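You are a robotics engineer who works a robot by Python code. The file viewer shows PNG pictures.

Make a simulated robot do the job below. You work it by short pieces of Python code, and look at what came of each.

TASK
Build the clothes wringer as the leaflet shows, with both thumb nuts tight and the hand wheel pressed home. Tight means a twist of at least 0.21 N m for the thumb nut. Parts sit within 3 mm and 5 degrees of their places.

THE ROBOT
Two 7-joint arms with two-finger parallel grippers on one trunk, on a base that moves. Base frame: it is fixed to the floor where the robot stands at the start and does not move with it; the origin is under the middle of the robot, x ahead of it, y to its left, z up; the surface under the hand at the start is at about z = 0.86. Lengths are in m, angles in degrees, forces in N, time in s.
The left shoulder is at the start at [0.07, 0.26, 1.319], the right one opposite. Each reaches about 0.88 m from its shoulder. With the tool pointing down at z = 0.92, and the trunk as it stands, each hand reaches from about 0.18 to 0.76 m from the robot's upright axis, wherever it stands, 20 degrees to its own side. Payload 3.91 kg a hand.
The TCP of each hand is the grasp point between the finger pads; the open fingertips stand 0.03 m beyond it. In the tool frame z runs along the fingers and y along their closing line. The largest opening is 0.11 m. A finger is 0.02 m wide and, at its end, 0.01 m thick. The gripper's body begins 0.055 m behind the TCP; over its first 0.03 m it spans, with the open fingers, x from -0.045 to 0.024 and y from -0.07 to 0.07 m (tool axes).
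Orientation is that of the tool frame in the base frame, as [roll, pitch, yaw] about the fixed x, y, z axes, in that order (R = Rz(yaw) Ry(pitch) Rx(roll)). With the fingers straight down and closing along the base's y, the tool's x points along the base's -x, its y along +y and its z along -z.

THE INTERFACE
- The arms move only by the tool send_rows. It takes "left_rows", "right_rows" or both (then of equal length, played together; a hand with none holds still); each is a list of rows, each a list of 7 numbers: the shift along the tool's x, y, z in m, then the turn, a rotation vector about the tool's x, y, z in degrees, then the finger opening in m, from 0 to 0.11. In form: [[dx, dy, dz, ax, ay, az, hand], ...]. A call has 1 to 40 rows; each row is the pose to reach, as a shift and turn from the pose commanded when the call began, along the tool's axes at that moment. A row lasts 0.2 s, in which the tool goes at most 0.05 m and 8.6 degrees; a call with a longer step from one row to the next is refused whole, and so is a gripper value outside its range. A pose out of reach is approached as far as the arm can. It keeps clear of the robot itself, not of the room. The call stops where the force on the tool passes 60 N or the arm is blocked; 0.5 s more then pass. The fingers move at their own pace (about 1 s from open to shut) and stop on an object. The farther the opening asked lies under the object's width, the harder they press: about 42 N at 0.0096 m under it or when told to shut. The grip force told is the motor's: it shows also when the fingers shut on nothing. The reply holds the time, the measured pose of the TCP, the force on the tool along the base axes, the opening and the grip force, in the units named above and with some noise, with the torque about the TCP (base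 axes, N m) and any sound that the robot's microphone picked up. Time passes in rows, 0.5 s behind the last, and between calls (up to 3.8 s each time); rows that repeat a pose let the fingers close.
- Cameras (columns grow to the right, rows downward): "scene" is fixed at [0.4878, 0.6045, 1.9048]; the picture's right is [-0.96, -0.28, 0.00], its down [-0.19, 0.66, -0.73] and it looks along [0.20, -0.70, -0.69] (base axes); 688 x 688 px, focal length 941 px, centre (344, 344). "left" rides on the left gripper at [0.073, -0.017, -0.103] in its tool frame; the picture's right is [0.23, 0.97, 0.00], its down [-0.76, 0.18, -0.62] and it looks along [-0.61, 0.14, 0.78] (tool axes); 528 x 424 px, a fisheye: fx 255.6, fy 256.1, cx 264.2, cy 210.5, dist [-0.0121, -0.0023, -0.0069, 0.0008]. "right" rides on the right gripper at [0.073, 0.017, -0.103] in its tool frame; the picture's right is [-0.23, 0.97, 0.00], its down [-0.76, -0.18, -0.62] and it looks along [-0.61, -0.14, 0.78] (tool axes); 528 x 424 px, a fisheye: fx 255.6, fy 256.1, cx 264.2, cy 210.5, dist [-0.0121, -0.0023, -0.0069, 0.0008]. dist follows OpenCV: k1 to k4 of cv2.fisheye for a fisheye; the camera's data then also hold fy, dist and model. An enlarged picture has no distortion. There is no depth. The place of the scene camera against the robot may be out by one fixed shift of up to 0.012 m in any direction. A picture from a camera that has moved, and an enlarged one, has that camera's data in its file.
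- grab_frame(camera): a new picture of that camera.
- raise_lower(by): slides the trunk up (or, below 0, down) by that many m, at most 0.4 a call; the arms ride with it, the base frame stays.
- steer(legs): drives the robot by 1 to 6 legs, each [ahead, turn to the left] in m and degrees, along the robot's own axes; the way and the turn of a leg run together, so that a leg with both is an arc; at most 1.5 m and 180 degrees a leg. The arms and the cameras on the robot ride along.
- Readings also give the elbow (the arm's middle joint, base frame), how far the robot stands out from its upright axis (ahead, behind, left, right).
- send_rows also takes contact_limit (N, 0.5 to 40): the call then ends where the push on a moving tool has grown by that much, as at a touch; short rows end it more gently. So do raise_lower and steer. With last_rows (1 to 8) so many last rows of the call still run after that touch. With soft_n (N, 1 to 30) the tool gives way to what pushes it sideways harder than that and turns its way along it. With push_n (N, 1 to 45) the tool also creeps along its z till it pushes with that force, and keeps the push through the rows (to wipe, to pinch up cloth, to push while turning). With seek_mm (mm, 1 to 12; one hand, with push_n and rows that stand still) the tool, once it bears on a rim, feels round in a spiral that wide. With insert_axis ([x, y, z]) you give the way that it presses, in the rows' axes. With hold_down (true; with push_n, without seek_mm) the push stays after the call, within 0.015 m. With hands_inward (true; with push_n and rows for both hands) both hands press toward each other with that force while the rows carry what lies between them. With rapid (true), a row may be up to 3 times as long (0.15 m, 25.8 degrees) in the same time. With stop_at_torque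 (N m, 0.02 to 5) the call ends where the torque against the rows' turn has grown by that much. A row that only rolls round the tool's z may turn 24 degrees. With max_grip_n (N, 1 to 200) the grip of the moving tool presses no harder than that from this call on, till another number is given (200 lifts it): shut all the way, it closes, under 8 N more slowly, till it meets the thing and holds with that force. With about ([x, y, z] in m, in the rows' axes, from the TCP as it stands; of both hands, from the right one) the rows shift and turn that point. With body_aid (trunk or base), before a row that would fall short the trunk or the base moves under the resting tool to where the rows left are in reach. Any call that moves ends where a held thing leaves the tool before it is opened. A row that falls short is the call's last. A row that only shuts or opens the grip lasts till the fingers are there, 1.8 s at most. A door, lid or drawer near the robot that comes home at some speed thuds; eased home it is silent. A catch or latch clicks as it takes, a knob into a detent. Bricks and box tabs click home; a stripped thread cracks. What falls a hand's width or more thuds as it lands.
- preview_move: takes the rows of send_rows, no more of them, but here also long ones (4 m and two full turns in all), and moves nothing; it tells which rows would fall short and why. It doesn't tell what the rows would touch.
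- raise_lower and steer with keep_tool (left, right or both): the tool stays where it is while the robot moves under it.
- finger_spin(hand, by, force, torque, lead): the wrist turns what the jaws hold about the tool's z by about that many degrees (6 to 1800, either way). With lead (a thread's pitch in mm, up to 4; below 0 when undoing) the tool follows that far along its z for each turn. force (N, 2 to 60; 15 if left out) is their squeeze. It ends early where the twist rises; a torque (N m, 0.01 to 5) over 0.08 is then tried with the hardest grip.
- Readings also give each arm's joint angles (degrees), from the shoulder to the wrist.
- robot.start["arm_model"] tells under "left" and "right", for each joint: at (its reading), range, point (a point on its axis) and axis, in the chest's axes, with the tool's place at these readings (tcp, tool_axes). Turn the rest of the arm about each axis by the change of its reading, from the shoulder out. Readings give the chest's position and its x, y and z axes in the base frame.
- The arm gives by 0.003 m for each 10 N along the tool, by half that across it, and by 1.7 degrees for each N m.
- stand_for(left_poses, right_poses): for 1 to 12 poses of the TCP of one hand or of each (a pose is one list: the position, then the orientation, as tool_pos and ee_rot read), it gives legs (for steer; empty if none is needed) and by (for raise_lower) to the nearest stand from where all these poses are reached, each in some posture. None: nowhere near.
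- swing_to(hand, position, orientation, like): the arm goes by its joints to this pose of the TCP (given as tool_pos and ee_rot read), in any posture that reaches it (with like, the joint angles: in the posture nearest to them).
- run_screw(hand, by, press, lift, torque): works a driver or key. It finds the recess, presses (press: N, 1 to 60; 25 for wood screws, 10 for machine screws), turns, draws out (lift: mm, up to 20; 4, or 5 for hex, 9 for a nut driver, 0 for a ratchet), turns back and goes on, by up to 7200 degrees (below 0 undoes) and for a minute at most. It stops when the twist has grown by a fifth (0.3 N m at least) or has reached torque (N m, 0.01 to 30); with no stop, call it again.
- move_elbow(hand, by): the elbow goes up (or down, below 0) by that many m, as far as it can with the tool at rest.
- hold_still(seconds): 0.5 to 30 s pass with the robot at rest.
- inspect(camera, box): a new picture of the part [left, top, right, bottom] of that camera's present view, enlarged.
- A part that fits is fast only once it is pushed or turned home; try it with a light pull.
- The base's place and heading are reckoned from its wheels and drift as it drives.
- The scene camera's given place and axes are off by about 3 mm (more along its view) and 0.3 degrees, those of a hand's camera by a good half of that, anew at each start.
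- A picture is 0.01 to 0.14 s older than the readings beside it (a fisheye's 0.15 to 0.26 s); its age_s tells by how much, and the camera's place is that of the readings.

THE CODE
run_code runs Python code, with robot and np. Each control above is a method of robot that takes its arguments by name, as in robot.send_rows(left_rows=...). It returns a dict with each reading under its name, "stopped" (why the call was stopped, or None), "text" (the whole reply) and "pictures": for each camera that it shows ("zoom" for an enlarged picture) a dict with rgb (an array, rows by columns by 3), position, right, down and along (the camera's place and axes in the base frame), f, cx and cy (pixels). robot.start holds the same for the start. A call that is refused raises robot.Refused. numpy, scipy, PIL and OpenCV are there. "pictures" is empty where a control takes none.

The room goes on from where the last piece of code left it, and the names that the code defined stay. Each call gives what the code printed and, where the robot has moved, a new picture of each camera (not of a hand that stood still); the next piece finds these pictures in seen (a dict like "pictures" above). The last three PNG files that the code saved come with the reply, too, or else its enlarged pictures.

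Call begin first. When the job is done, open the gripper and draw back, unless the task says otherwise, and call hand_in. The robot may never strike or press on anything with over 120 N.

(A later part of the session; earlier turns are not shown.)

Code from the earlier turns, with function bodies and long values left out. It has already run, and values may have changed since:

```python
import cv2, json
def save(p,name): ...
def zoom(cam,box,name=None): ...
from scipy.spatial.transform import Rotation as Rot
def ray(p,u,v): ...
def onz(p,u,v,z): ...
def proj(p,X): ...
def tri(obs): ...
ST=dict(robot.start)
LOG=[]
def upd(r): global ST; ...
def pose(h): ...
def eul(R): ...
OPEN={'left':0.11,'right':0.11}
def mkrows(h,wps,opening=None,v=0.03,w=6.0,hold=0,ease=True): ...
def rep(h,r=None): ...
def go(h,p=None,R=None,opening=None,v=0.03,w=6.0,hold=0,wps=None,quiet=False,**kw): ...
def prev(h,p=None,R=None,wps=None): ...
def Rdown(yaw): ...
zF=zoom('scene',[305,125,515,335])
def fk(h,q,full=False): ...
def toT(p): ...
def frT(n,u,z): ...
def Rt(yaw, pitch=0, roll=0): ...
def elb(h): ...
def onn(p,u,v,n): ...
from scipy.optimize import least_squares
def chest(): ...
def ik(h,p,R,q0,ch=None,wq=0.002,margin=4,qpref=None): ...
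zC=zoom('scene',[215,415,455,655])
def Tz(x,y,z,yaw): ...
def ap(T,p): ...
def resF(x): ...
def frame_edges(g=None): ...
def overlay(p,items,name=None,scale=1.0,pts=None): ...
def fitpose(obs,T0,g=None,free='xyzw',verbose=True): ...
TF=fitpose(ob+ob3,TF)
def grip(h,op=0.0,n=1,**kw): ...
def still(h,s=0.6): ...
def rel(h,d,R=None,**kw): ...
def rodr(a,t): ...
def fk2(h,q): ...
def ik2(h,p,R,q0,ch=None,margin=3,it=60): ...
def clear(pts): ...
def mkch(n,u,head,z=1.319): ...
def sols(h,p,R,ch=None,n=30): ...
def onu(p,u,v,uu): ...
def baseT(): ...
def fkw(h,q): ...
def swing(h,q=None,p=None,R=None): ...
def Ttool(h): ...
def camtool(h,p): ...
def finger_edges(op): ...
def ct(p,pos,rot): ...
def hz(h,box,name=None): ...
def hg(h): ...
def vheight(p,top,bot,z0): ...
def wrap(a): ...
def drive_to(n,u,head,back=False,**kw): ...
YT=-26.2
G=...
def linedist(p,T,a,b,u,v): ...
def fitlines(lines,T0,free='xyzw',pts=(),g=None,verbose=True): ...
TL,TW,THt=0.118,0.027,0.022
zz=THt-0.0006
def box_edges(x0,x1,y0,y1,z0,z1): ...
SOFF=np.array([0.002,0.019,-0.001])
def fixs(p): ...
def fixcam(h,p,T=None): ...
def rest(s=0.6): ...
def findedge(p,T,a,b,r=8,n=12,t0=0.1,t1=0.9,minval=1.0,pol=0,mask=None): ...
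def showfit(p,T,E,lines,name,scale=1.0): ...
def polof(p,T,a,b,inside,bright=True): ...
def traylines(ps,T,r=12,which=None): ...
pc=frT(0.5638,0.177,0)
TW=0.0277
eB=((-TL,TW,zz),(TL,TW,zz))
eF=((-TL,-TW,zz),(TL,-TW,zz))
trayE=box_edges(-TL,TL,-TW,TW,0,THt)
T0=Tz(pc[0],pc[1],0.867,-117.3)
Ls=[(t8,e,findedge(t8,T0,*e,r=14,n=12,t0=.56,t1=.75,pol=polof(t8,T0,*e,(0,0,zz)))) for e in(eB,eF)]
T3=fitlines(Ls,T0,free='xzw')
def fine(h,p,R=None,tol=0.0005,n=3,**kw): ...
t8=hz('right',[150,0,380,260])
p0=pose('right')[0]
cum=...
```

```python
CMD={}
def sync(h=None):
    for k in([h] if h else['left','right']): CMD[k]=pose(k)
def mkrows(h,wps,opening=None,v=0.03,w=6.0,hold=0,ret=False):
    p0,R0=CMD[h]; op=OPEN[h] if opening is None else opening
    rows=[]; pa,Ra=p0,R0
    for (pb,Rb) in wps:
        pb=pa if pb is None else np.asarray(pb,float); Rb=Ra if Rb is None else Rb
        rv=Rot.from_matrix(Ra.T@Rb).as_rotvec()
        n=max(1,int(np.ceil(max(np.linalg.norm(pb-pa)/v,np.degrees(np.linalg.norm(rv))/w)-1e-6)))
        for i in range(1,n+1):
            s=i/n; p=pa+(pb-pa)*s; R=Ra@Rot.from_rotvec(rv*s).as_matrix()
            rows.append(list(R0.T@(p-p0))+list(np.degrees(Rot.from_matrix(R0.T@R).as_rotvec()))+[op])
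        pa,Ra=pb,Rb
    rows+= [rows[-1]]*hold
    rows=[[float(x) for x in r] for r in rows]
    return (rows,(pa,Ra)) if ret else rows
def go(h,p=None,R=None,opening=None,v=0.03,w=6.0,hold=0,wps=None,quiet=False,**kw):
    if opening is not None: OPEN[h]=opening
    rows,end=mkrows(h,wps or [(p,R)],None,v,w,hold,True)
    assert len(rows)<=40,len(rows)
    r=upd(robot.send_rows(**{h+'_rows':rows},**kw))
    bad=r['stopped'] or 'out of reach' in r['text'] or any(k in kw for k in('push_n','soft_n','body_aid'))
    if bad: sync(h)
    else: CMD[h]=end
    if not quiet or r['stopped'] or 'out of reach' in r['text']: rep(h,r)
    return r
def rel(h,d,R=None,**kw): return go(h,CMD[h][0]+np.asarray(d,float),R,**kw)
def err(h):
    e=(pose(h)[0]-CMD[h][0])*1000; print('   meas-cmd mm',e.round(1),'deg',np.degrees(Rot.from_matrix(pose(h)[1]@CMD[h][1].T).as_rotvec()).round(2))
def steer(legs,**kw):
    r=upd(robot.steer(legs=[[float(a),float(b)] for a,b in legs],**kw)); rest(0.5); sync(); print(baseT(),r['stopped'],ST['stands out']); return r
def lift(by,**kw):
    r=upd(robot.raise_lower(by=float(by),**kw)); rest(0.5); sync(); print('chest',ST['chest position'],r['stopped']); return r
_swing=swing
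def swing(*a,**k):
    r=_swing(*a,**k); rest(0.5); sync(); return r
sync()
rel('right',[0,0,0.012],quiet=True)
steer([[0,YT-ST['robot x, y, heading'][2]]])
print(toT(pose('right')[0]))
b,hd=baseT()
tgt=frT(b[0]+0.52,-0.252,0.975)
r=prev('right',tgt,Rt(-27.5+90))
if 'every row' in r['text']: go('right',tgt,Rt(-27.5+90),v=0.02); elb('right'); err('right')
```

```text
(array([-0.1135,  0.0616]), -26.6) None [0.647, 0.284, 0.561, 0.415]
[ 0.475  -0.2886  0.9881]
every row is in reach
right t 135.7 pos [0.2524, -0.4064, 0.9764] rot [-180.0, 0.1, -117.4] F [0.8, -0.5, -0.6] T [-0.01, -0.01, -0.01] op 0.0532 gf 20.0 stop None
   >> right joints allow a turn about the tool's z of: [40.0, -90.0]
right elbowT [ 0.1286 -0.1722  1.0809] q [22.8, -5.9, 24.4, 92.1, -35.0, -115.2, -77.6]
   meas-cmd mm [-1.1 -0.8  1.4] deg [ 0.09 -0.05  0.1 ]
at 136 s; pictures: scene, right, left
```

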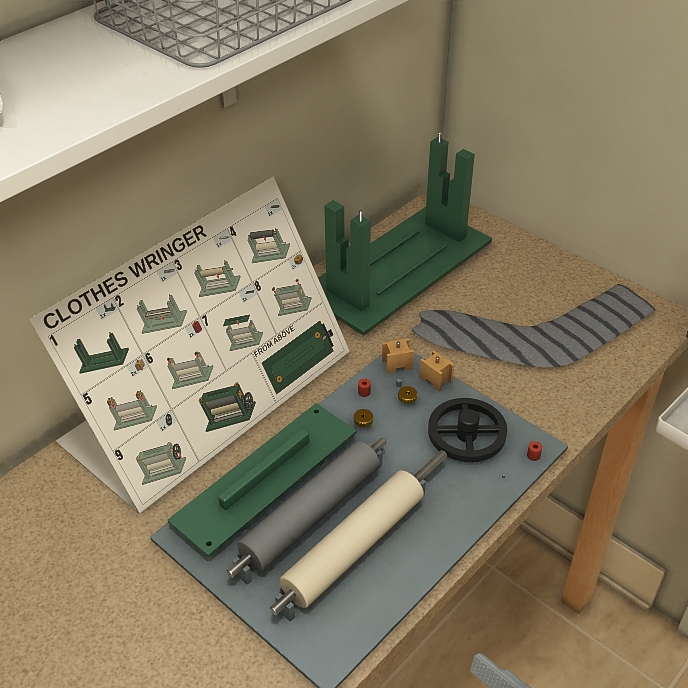

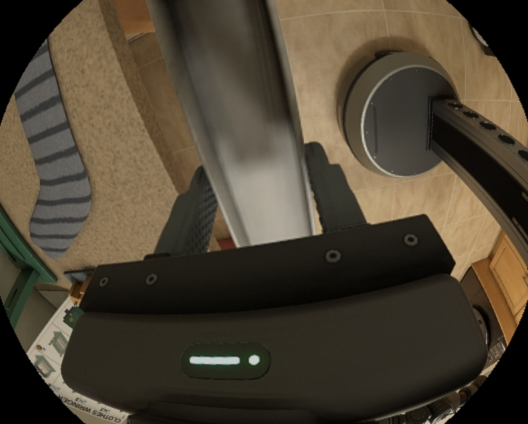

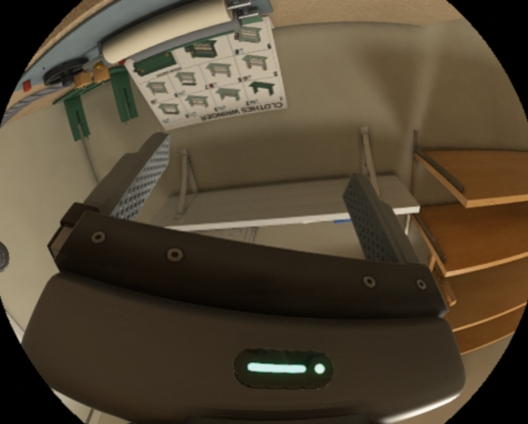

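```python
steer([[0.30,0]]); steer([[0.15,0]],contact_limit=8); rep('right'); print(toT(pose('right')[0]))
s1=zoom('scene',[305,125,555,375],'a.png'); r1=hg('right')
```

```text
(array([0.18  , 0.0588]), -27.0) None [0.575, 0.284, 0.561, 0.413]
(array([0.3307, 0.0595]), -27.1) None [0.576, 0.284, 0.561, 0.413]
right t 142.6 pos [0.6441, -0.6075, 0.9759] rot [180.0, 0.1, -118.0] F [0.2, -0.3, 0.1] T [0.0, -0.02, -0.02] op 0.0532 gf 19.7 stop None
[ 0.8461 -0.2607  0.9759]
at 143 s; pictures: scene, right, left, a.png
```

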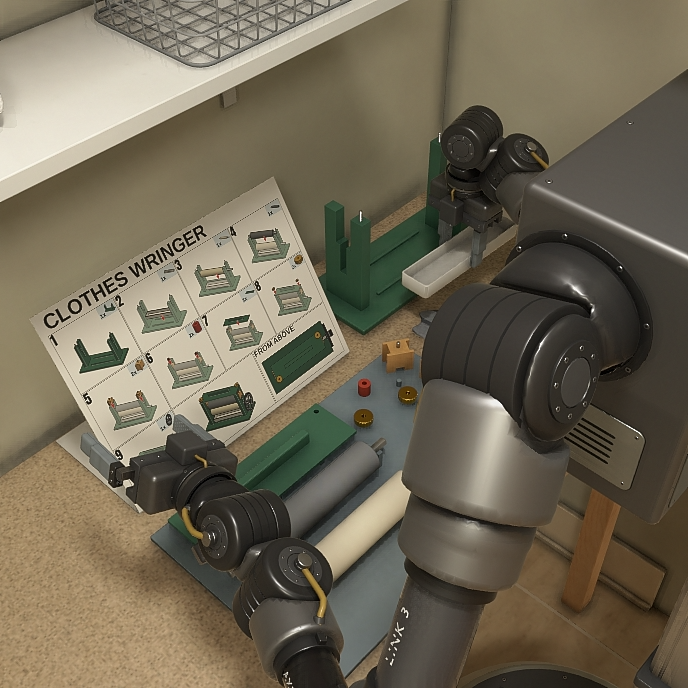

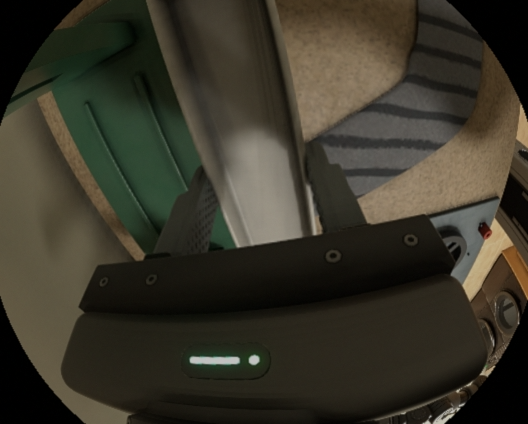

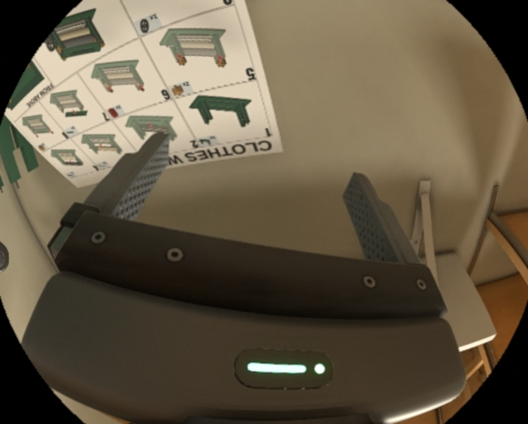

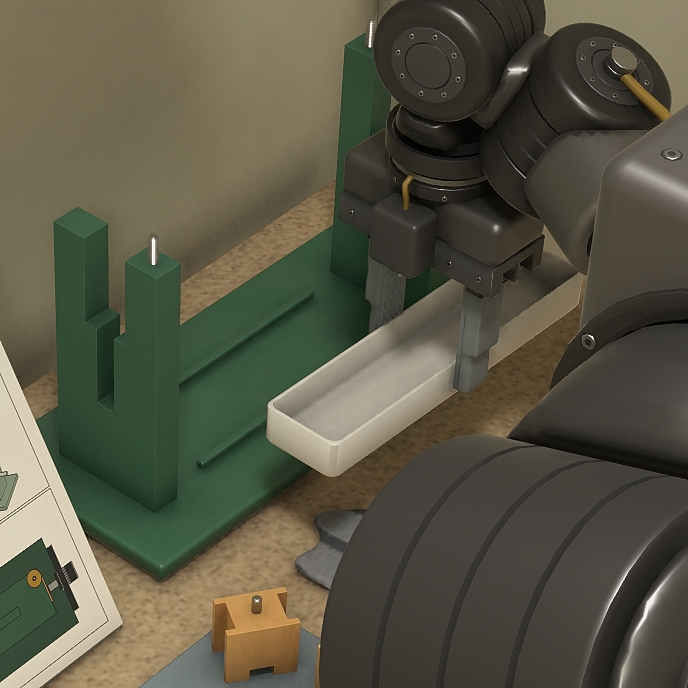

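```python
def frame_boxes(g=None):
    g=g or G; B=[((-g['L'],-g['W'],0),(g['L'],g['W'],g['zb']))]
    for x0,x1 in((-g['xo'],-g['xi']),(g['xi'],g['xo'])):
        B+=[((x0,-g['yo'],0),(x1,-g['yw'],g['zt'])),((x0,g['yw'],0),(x1,g['yo'],g['zt'])),((x0,-g['yo'],0),(x1,-g['yn'],g['zs'])),((x0,g['yn'],0),(x1,g['yo'],g['zs'])),((x0,-g['yo'],0),(x1,g['yo'],g['z0']))]
    return B
def hits(o,P,T,boxes,shrink=0.0004):
    Ti=np.linalg.inv(T); a=ap(Ti,o); d=ap(Ti,P)-a; d=np.where(np.abs(d)<1e-12,1e-12,d)
    for lo,hi in boxes:
        t1=(np.array(lo)+shrink-a)/d; t2=(np.array(hi)-shrink-a)/d
        tn=np.minimum(t1,t2).max(); tf=np.maximum(t1,t2).min()
        if tn<tf and tn<1 and tf>0: return True
    return False
def grip_boxes(op):
    return [((-.045,-.072,-.10),(.026,.072,-.044)),((-.012,op/2-.002,-.06),(.012,op/2+.02,.032)),((-.012,-op/2-.02,-.06),(.012,-op/2+.002,.032))]
def sharp_edges():
    E=frame_edges(); out=[]
    for a,b in E:
        a=np.array(a);b=np.array(b)
        if abs(abs(a[1])-G['ys'])<1e-6 or abs(abs(a[1])-G['yr'])<1e-6 or abs(a[1])>0.07: continue
        out.append((tuple(a),tuple(b)))
    return out
def autofit(ps,T0,E,boxes,occ=(),free='xyzw',rs=(14,7,4),minval=0.5,step=22,verbose=True,prior=None):
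    T=T0.copy()
    for r in rs:
        Ls=[]
        for p in ps:
            oc=[(T,boxes,0.0004)]+[(a,b,-0.001) for a,b in occ]
            if 'T' in p: oc.append((p['T'],grip_boxes(p.get('op',0.05)),-0.001))
            mask=lambda p,P:any(hits(p['position'],P,a,b,s) for a,b,s in oc)
            for a,b in E:
                A,B=ap(T,a),ap(T,b)
                if min((A-p['position'])@p['along'],(B-p['position'])@p['along'])<-0.05: continue
                Lp=min(np.linalg.norm(proj(p,A)-proj(p,B)),900)
                if Lp<14: continue
                m=min(0.35,7/Lp); uv=findedge(p,T,a,b,r=r,n=max(2,int(Lp/step)),t0=m,t1=1-m,minval=minval,mask=mask)
                if uv: Ls.append((p,(a,b),uv))
        O=[];D=[];AA=[];BB=[];FF=[]
        for p,(a,b),uv in Ls:
            for u,v in uv:
                o,d=ray(p,u,v);O.append(o);D.append(d);AA.append(a);BB.append(b);FF.append(p['f'])
        O,D,AA,BB,FF=map(np.array,(O,D,AA,BB,FF)); Tb=T.copy()
        def mk(x):
            d=dict(zip(free,x)); T=Tb.copy()
            T[:3,3]+=[d.get('x',0),d.get('y',0),d.get('z',0)]
            T[:3,:3]=Rot.from_rotvec([d.get('r',0),d.get('p',0),d.get('w',0)]).as_matrix()@Tb[:3,:3]; return T
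        def f(x):
            T=mk(x); n=np.cross(AA@T[:3,:3].T+T[:3,3]-O,BB@T[:3,:3].T+T[:3,3]-O); n/=np.linalg.norm(n,axis=1)[:,None]
            return (n*D).sum(1)*FF
        s=least_squares(f,np.zeros(len(free)),x_scale=0.005,loss='cauchy',f_scale=max(0.8,r/5)); T=mk(s.x)
    if verbose: print('pose',T[:3,3],np.round(eul(T[:3,:3]),2),'T',toT(T[:3,3]),'n',len(s.fun),'inl',int((np.abs(s.fun)<1.5).sum()),'med',np.median(np.abs(s.fun)).round(2))
    return T,Ls
def hz(h,box,name=None):
    q=fixcam(h,zoom(h,box,name)); q['op']=ST[h+'_opening']; return q
def vis_edges(p,T,E,boxes):
    out=[]
    for a,b in E:
        a=np.array(a);b=np.array(b); n=max(2,int(np.linalg.norm(b-a)/0.006))
        for i in range(n):
            if not hits(p['position'],ap(T,a+(b-a)*(i+.5)/n),T,boxes): out.append((a+(b-a)*i/n,a+(b-a)*(i+1)/n))
    return out
def showF(p,T,Ls,name,scale=1.0,gain=1.6,extra=()):
    q=dict(p); q['rgb']=(255*np.clip(p['rgb']/255.,0,1)**(1/gain)).astype(np.uint8)
    im=overlay(q,[(T,vis_edges(p,T,frame_edges(),frame_boxes()),(255,255,0))]+list(extra),scale=scale)
    for pp,_,uv in Ls:
        if pp is p:
            for u,v in uv: cv2.circle(im,(int(round(u*scale)),int(round(v*scale))),2,(255,0,0),-1)
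    save(im,name)
# scene camera: tie it to the frame once, frame pose TF0 taken as the reference
TF0=Tz(0.7605,-0.654,0.857,-117.4)
zFs=fixs(zF); TFs,Ls=autofit([zFs],TF0,sharp_edges(),frame_boxes(),free='xyzwrp',rs=(10,6,3,3)); showF(zFs,TFs,Ls,'c.png')
f1=hz('right',[20,0,200,180]); showF(f1,TF0,[],'a.png'); showF(r1,TF0,[],'b.png',scale=1.5)
```

```text
pose [ 0.7589 -0.6497  0.8644] [  -0.25   -0.17 -117.31] T [ 0.9678 -0.2478  0.8644] n 183 inl 181 med 0.42
at 143 s; pictures: c.png, a.png, b.png
```

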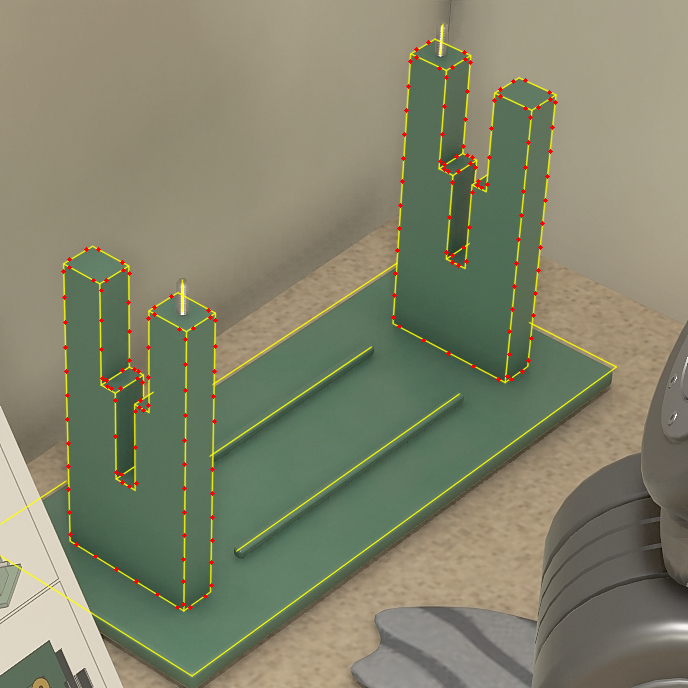

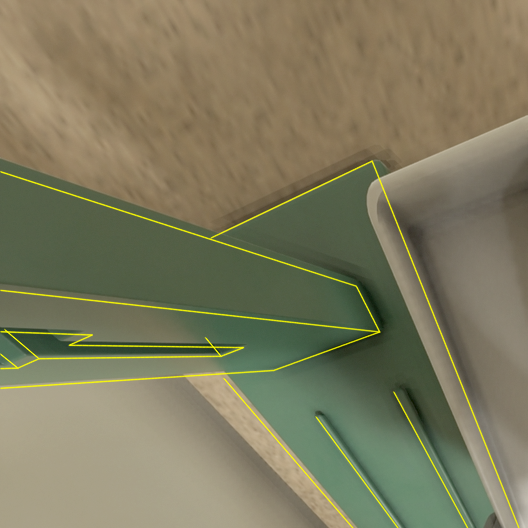

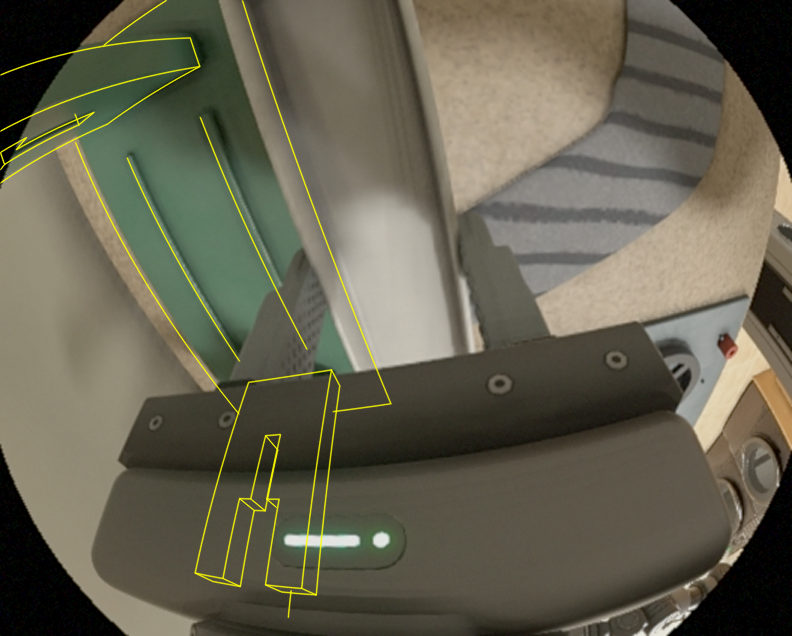

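```python
TW=0.0271
eR=((TL,-TW,zz),(TL,TW,zz)); eL=((-TL,-TW,zz),(-TL,TW,zz)); eB=((-TL,TW,zz),(TL,TW,zz)); eF=((-TL,-TW,zz),(TL,-TW,zz)); trayE=box_edges(-TL,TL,-TW,TW,0,THt)
def scw(p):
    M=TF@np.linalg.inv(TFs); q=dict(p); q['position']=ap(M,p['position']+SOFF)
    for k in('right','down','along'): q[k]=M[:3,:3]@p[k]
    return q
def scn(box): return scw(zoom('scene',box))
f2=hz('right',[120,0,320,130])
tp=pose('right')[0]; T0=Tz(tp[0],tp[1],tp[2]-0.034,ST['right_ee_rot'][2])
TF,Ls=autofit([f1],TF0,sharp_edges(),frame_boxes(),occ=[(T0,[((-TL,-TW,0),(TL,TW,THt))])],rs=(16,8,4))
showF(f1,TF,Ls,'a.png')
Lt=traylines([(f2,[eR,eB,eF])],T0,16); Tt=fitlines(Lt,T0); showfit(f2,Tt,trayE,Lt,'b.png')
print('tray in tool',np.linalg.inv(Ttool('right'))@Tt); print('tray in frame',np.linalg.inv(TF)@Tt)
s2=scn([390,200,530,340]); showF(s2,TF,[],'c.png',extra=[(Tt,trayE,(0,255,255))])
```

```text
pose [ 0.7559 -0.6511  0.8621] [   0.      0.   -117.61] T [ 0.9657 -0.2504  0.8621] n 117 inl 116 med 0.33
pose [ 0.7256 -0.4515  0.9427] [   0.      0.   -117.91] T [ 0.8504 -0.0847  0.9427] res [-0.9 -0.7 -0.7 -0.5 -0.4  0.   0.1  0.4  0.7  0.9  1.1 -3.6  2.9  1.5  5.  -1.9 -1.6 -1.4 -1.1]
tray in tool [[ 1.     -0.0016 -0.0017 -0.176 ]
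 [-0.0016 -1.      0.      0.0013]
 [-0.0017  0.     -1.      0.0335]
 [ 0.      0.      0.      1.    ]]
tray in frame [[ 1.      0.0051  0.     -0.1628]
 [-0.0051  1.      0.     -0.1194]
 [ 0.      0.      1.      0.0806]
 [ 0.      0.      0.      1.    ]]
at 143 s; pictures: a.png, b.png, c.png
```

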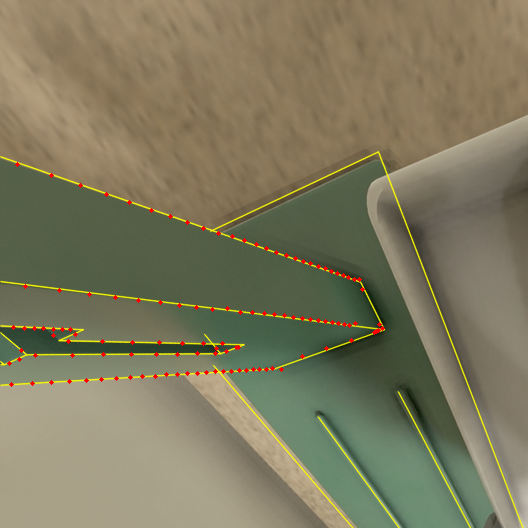

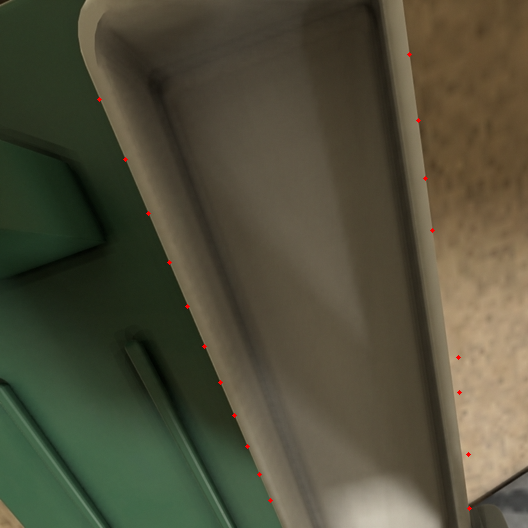

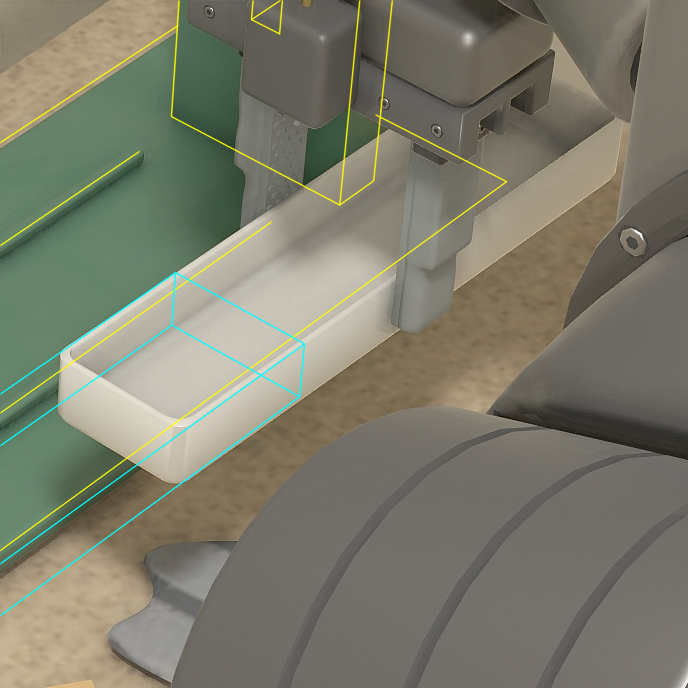

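```python
Lt=[(f1,eR,findedge(f1,T0,*eR,r=16,n=20,t0=.5,t1=.85)),(f2,eB,Lt[0][2]),(f2,eF,Lt[1][2][:4]+Lt[1][2][-1:])]
Tt=fitlines(Lt,T0); showfit(f1,Tt,trayE,Lt,'a.png')
TtrayTool=np.linalg.inv(Ttool('right'))@Tt
print('tray in tool',TtrayTool); print('tray in frame',np.linalg.inv(TF)@Tt)
s2=scn([395,235,515,305]); showF(s2,TF,[],'c.png',gain=1,extra=[(Tt,trayE,(0,255,255))])
```

```text
pose [ 0.6434 -0.6068  0.9435] [   0.      0.   -118.22] T [ 0.8452 -0.2603  0.9435] res [-0.  -0.  -0.  -0.  -0.1 -0.1  0.  -0.  -0.  -0.  -0.  -0.   0.   0.   0.   0.   0.   0.1  0.1  0.1 -0.3 -0.2 -0.3 -0.3 -0.2  0.   0.   0.2  0.3
  0.4  0.4 -3.9  2.3  0.5  3.9 -3.1]
tray in tool [[ 1.      0.0039 -0.0017 -0.0003]
 [ 0.0039 -1.      0.      0.001 ]
 [-0.0017 -0.     -1.      0.0324]
 [ 0.      0.      0.      1.    ]]
tray in frame [[ 0.9999  0.0106  0.      0.0129]
 [-0.0106  0.9999  0.     -0.1202]
 [ 0.      0.      1.      0.0814]
 [ 0.      0.      0.      1.    ]]
at 143 s; pictures: a.png, c.png
```

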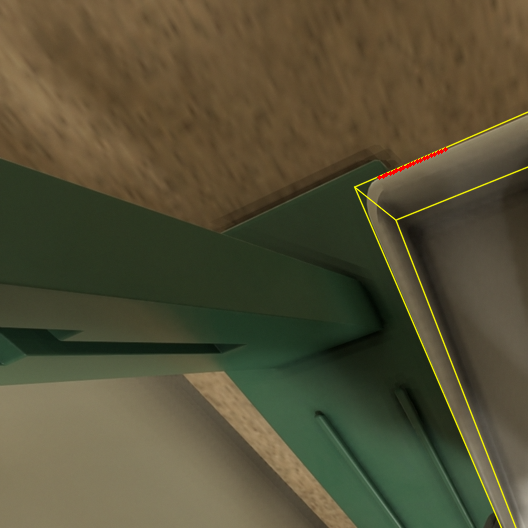

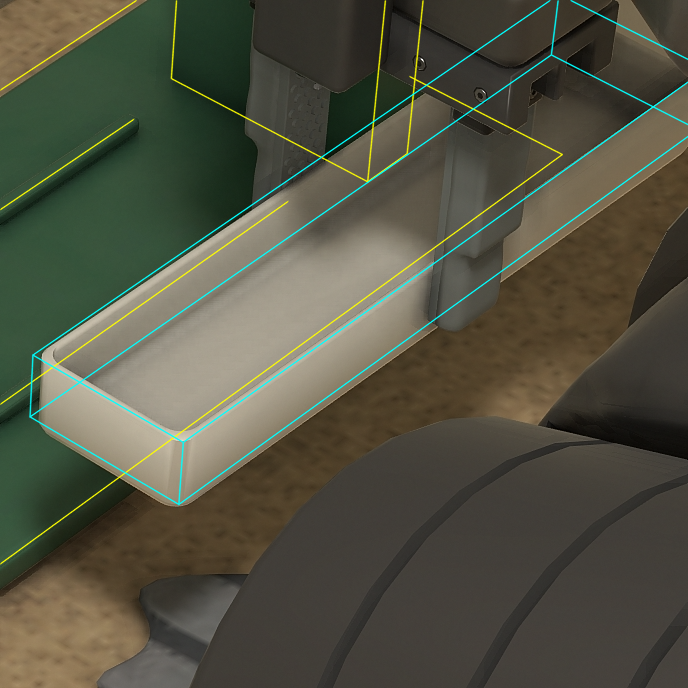

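```python
def inF(p): return ap(np.linalg.inv(TF),p)
def toolF(x,y,z,yaw=0,pitch=0):  # tool pose from frame coordinates; yaw 0: camera on the right (+X) side
    return ap(TF,[x,y,z]),Rt(eul(TF[:3,:3])[2]+180+yaw,pitch)
p,R=toolF(0.0003,-0.078,0.04+0.033)
go('right',p,R,v=0.008,contact_limit=4); rest(); err('right'); elb('right')
def meas_tray(show=True):
    global TF
    f1=hz('right',[60,0,240,150]); f2=hz('right',[130,0,330,150]); T0=Ttool('right')@TtrayTool
    occ=[(T0,[((-TL,-TW,0),(TL,TW,THt))])]
    TF,Ls=autofit([f1],TF,sharp_edges(),frame_boxes(),occ=occ,rs=(14,7,4))
    print('tool in frame',inF(pose('right')[0]),'yaw',wrap(ST['right_ee_rot'][2]-eul(TF[:3,:3])[2]))
    showF(f1,TF,Ls,'a.png',extra=[(T0,trayE,(0,255,255))])
    s2=scn([335,230,455,350]); showF(s2,TF,[],'c.png',gain=1.2,extra=[(T0,trayE,(0,255,255))])
meas_tray()
```

```text
right t 146.1 pos [0.6864, -0.6158, 0.9346] rot [179.8, 0.2, -117.5] F [0.6, -0.1, -0.9] T [0.0, 0.0, -0.02] op 0.0532 gf 19.9 stop None
   >> right joints allow a turn about the tool's z of: [50.0, -140.0]
   meas-cmd mm [-0.3 -0.7 -0.4] deg [0.27 0.08 0.12]
right elbowT [ 0.5919 -0.2125  1.0939] q [26.2, -0.7, 16.2, 76.3, -33.8, -103.8, -70.9]
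pose [ 0.755  -0.6517  0.8617] [   0.     0.  -117.5] T [ 0.9651 -0.2515  0.8617] n 79 inl 79 med 0.21
tool in frame [-0.0001 -0.0774  0.073 ] yaw -0.004213053043770287
at 147 s; pictures: scene, right, a.png, c.png
```

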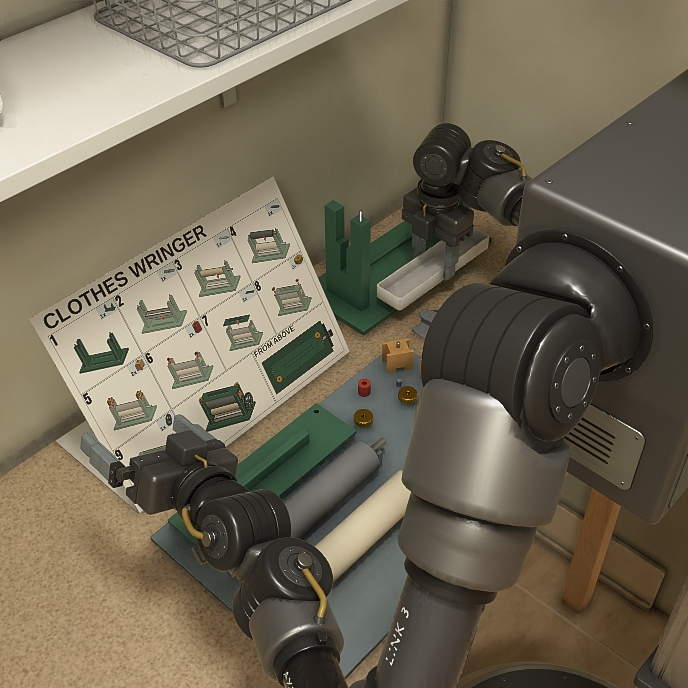

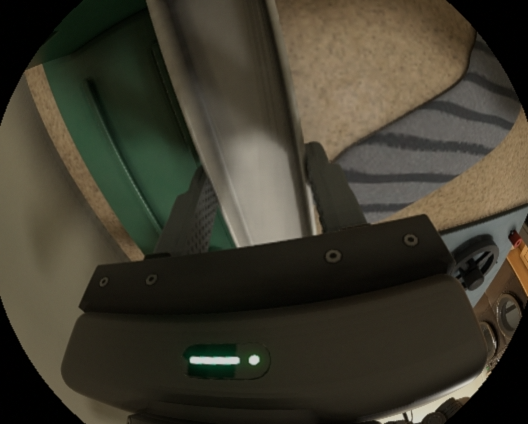

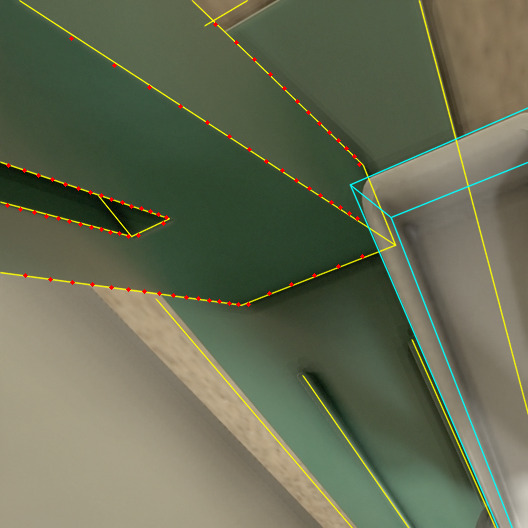

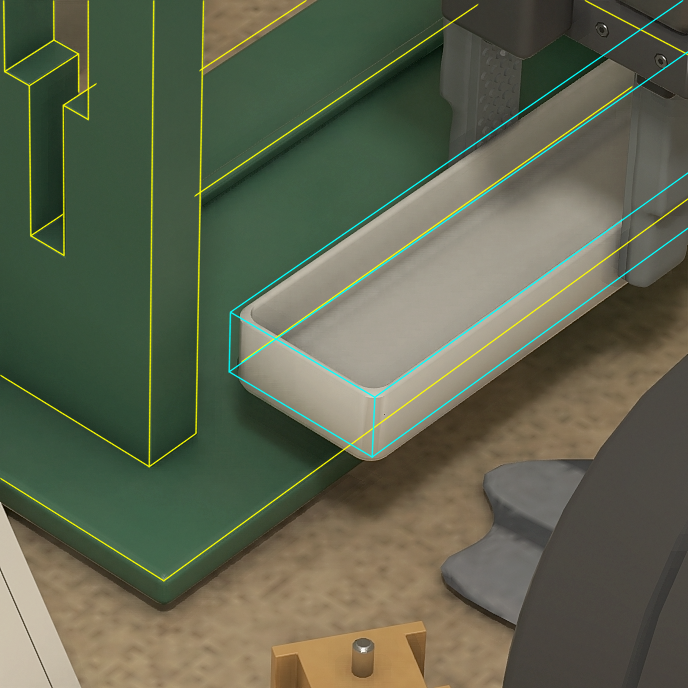

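```python
p,R=toolF(0.0003,0.0,0.04+0.033)
go('right',p,R,v=0.004,contact_limit=3); rest(); err('right'); elb('right'); rep('right')
def meas_tray2():
    global TF
    f1=hz('right',[100,0,330,150]); T0=Ttool('right')@TtrayTool
    occ=[(T0,[((-TL,-TW,0),(TL,TW,THt))])]
    showF(f1,TF,[],'a.png',extra=[(T0,trayE,(0,255,255))])
    s2=scn([335,210,455,330]); showF(s2,TF,[],'c.png',gain=1.2,extra=[(T0,trayE,(0,255,255))])
    print('tool in frame',inF(pose('right')[0]),'yaw',wrap(ST['right_ee_rot'][2]-eul(TF[:3,:3])[2]))
    return f1,s2
f1,s2=meas_tray2()
```

```text
right t 151.1 pos [0.7552, -0.6523, 0.9347] rot [179.8, 0.2, -117.5] F [0.3, 0.5, 0.3] T [-0.02, 0.0, -0.02] op 0.0532 gf 20.7 stop None
   >> right joints allow a turn about the tool's z of: [360.0, -160.0]
   meas-cmd mm [ 0.2  0.  -0.1] deg [ 0.27  0.09 -0.  ]
right elbowT [ 0.6596 -0.2406  1.1478] q [39.8, 4.7, 6.9, 51.3, -28.5, -91.6, -69.4]
right t 151.7 pos [0.755, -0.652, 0.9346] rot [179.8, 0.2, -117.5] F [0.4, 0.2, -1.4] T [0.0, -0.01, -0.03] op 0.0532 gf 20.1 stop None
tool in frame [0.0002 0.0002 0.0729] yaw -0.004213053043770287
at 152 s; pictures: scene, right, a.png, c.png
```

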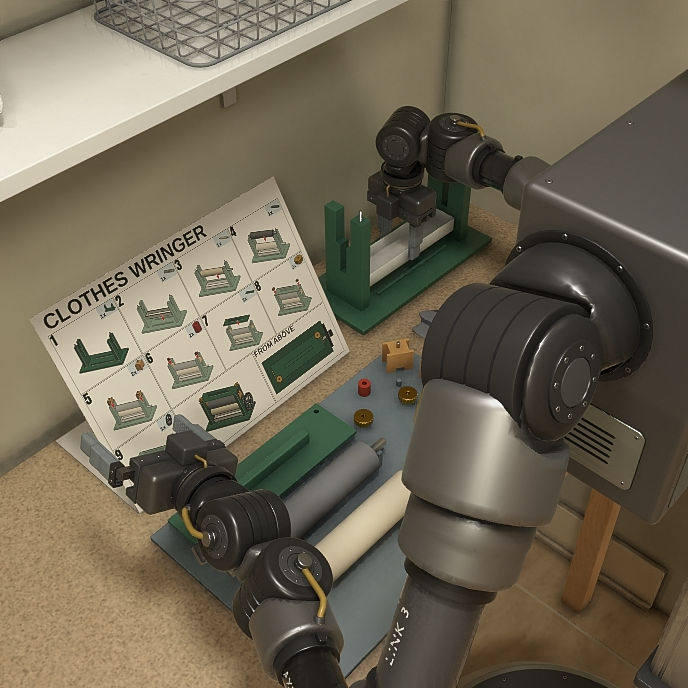

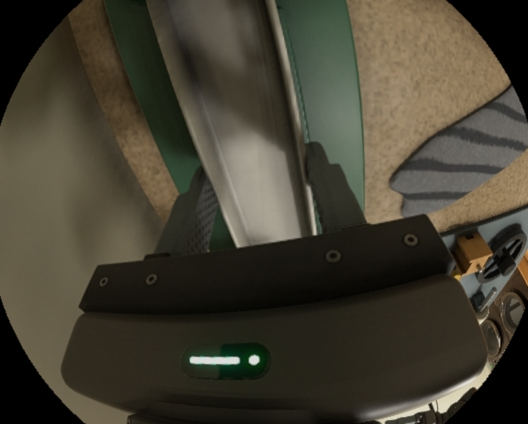

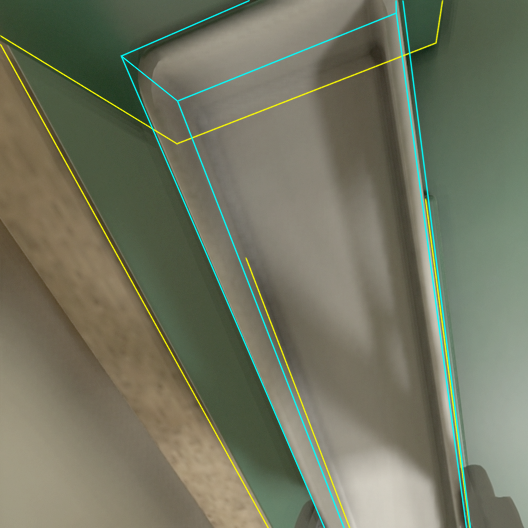

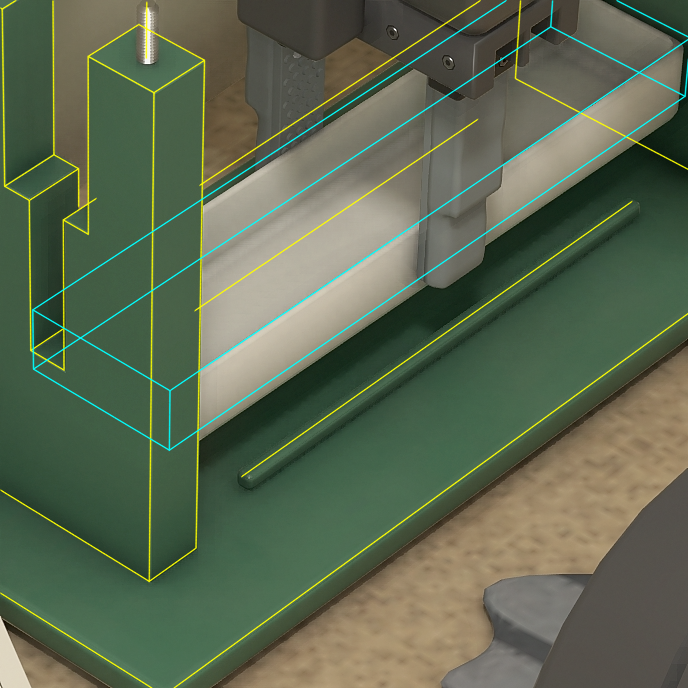

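```python
p,R=toolF(0.0,0.0003,0.056)
go('right',p,R,v=0.004,contact_limit=3)
p,R=toolF(0.0,0.0003,0.040)
go('right',p,R,v=0.001,contact_limit=3); rest(); rep('right')
f1,s2=meas_tray2()
```

```text
right t 153.1 pos [0.7555, -0.651, 0.9169] rot [179.8, 0.2, -117.5] F [0.6, 0.0, -0.8] T [0.01, 0.02, 0.04] op 0.0532 gf 20.4 stop None
   >> right joints allow a turn about the tool's z of: [340.0, -150.0]
right t 155.4 pos [0.7562, -0.6521, 0.9129] rot [179.9, 0.1, -117.5] F [0.4, -0.7, 0.6] T [-0.09, 0.03, 0.02] op 0.0532 gf 20.3 stop stopped in row 9 (right hand): the force on the tool changed by as much as was asked; the commanded pose now lies on the row's line, as far along as the tool got
   >> right joints allow a turn about the tool's z of: [340.0, -150.0] | stopped in row 9 (right hand): the force on the tool changed by as much as was asked; the commanded pose now lies on the row's line, as far along as the tool got
right t 156.0 pos [0.7562, -0.652, 0.9129] rot [179.9, 0.1, -117.5] F [0.4, -1.0, 0.7] T [-0.08, 0.04, 0.04] op 0.0532 gf 20.5 stop None
tool in frame [-0.0003  0.0012  0.0512] yaw -0.004213053043770287
at 156 s; pictures: scene, right, a.png, c.png
```

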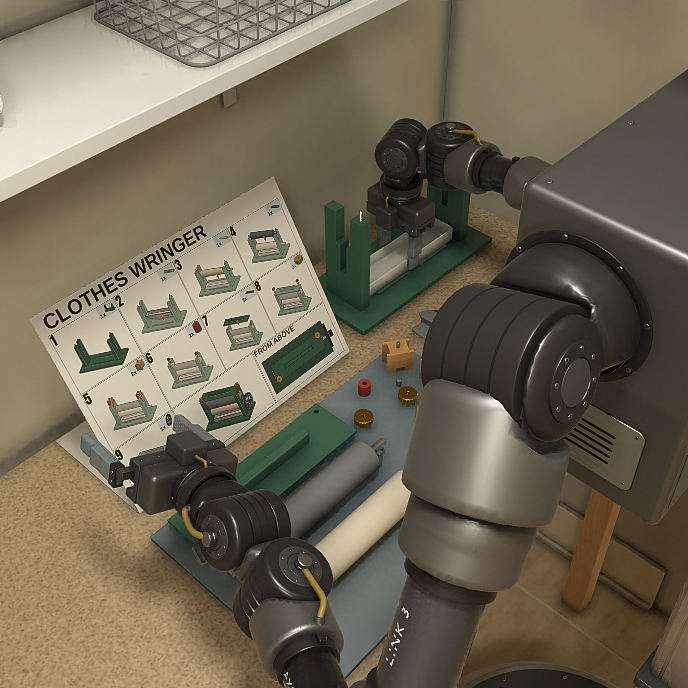

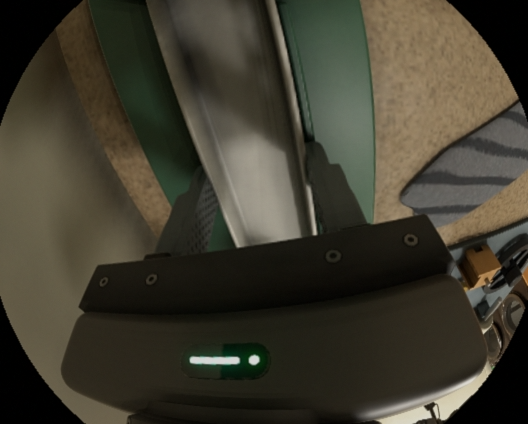

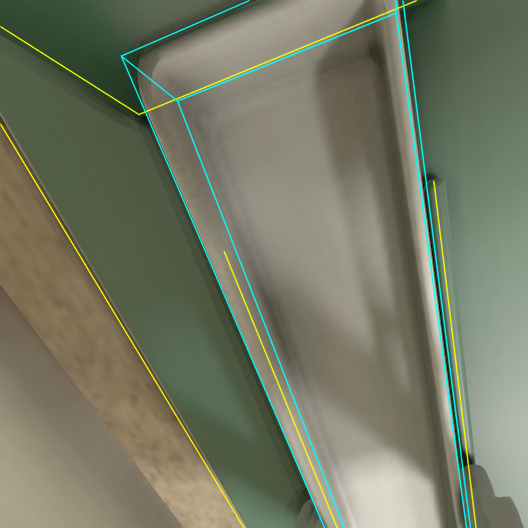

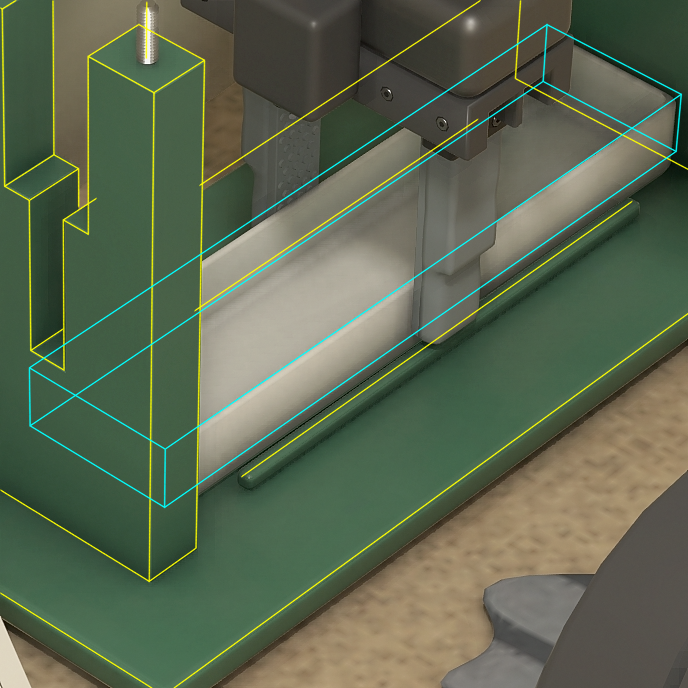

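```python
grip('right',0.072,2); rest()
rel('right',[0,0,0.085],v=0.012,contact_limit=4); rest()
f1=hz('right',[150,0,330,150]); f2=hz('right',[200,130,330,260]); s2=scn([345,200,465,320])
Tg=TF@Tz(0,0,0.012,0); trayE=box_edges(-TL,TL,-TW,TW,0,0.024)
showF(f1,TF,[],'a.png',extra=[(Tg,trayE,(0,255,255))]);showF(f2,TF,[],'b.png',extra=[(Tg,trayE,(0,255,255))]);showF(s2,TF,[],'c.png',gain=1.2,extra=[(Tg,trayE,(0,255,255))])
```

```text
right t 156.8 pos [0.7547, -0.6511, 0.9135] rot [179.9, 0.1, -117.5] F [-0.3, 0.3, -0.4] T [-0.01, -0.02, -0.01] op 0.0722 gf 0.1 stop None
   >> right joints allow a turn about the tool's z of: [340.0, -150.0]
right t 161.2 pos [0.7546, -0.6519, 0.9971] rot [179.9, 0.1, -117.5] F [0.5, 0.7, -0.1] T [0.01, 0.03, 0.0] op 0.0722 gf 0.1 stop None
   >> right joints allow a turn about the tool's z of: [50.0, -150.0]
at 162 s; pictures: scene, right, a.png, b.png, c.png
```

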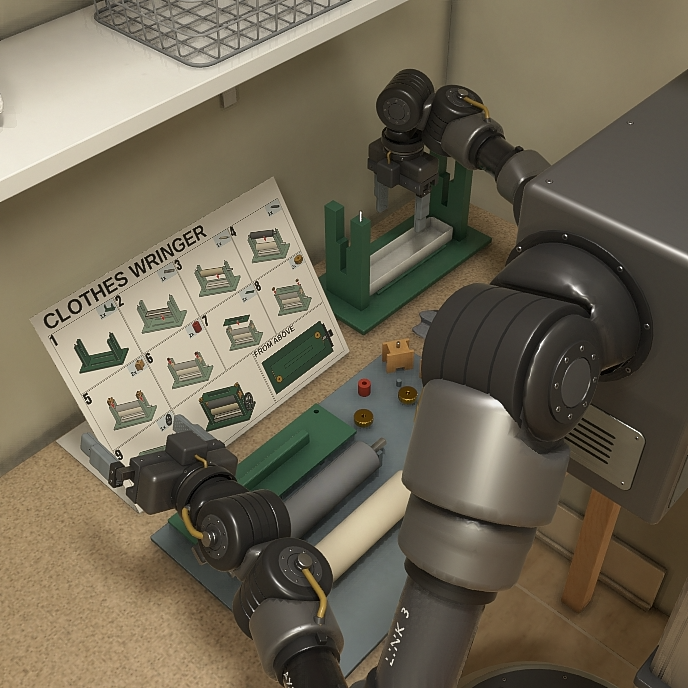

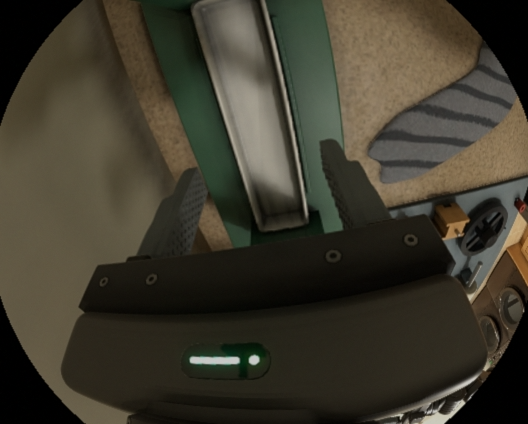

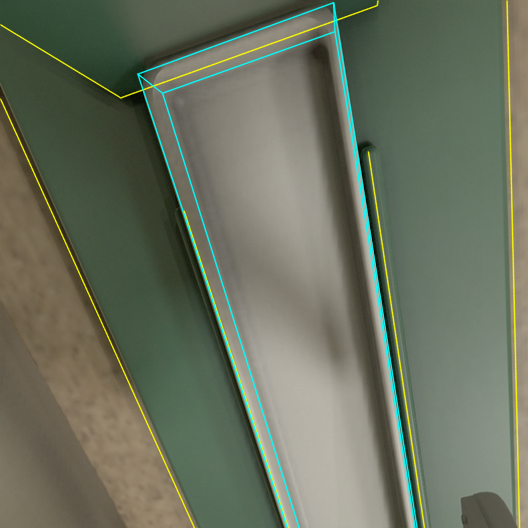

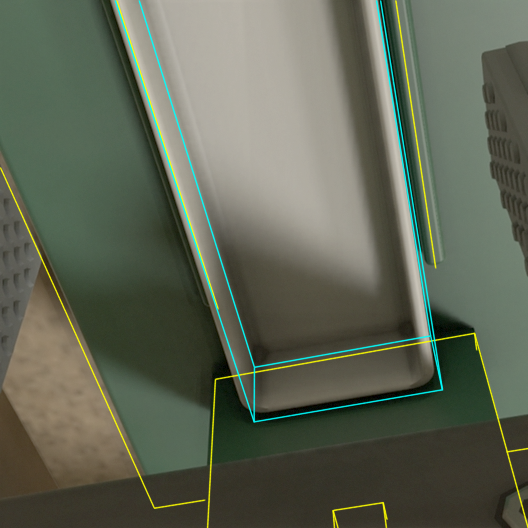

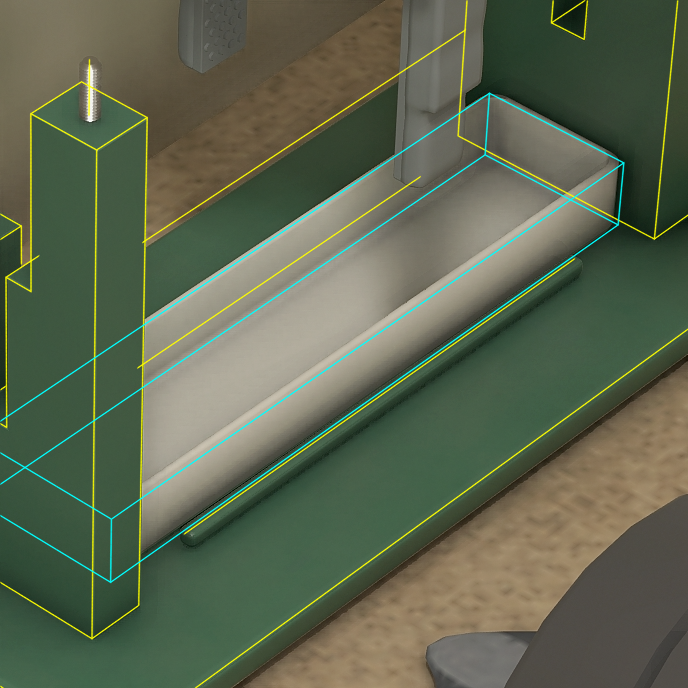

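```python
for n,(u,v) in dict(cAx0=(167,562),cAx1=(655,111),cB0=(227,506),gAx0=(42,455),gAx1=(481,75),gB0=(103,403)).items(): print(n,toT(onz(scw(zC),u,v,0.897)))
steer([[-0.15,0]],contact_limit=8); steer([[-0.19,0],[0,42]])
rc=frT(0.64,0.237,0)
for zz_ in(0.905,1.0):
    q,e,pts=ik2('right',[rc[0],rc[1],zz_],Rt(-27+90),ST['right_joint angles']);print(q.round(0),round(e,4),toT(pts[3]))
print(toT(pose('right')[0]))
```

```text
cAx0 [0.63   0.3866 0.897 ]
cAx1 [0.6285 0.0571 0.897 ]
cB0 [0.63   0.3508 0.897 ]
gAx0 [0.7069 0.3862 0.897 ]
gAx1 [0.7058 0.0958 0.897 ]
gB0 [0.7065 0.3503 0.897 ]
(array([0.192 , 0.0592]), -26.5) None [0.694, 0.284, 0.561, 0.401]
(array([0.001 , 0.0616]), 16.5) None [0.693, 0.284, 0.56, 0.401]
[ 29.   3.   7.  65. -13. -94. -41.] 0.0 [0.3978 0.0443 1.1024]
[  31.    0.   12.   79.  -16. -111.  -41.] 0.0 [0.3969 0.064  1.1106]
[0.6718 0.2733 0.9973]
at 170 s; pictures: scene, right, left
```

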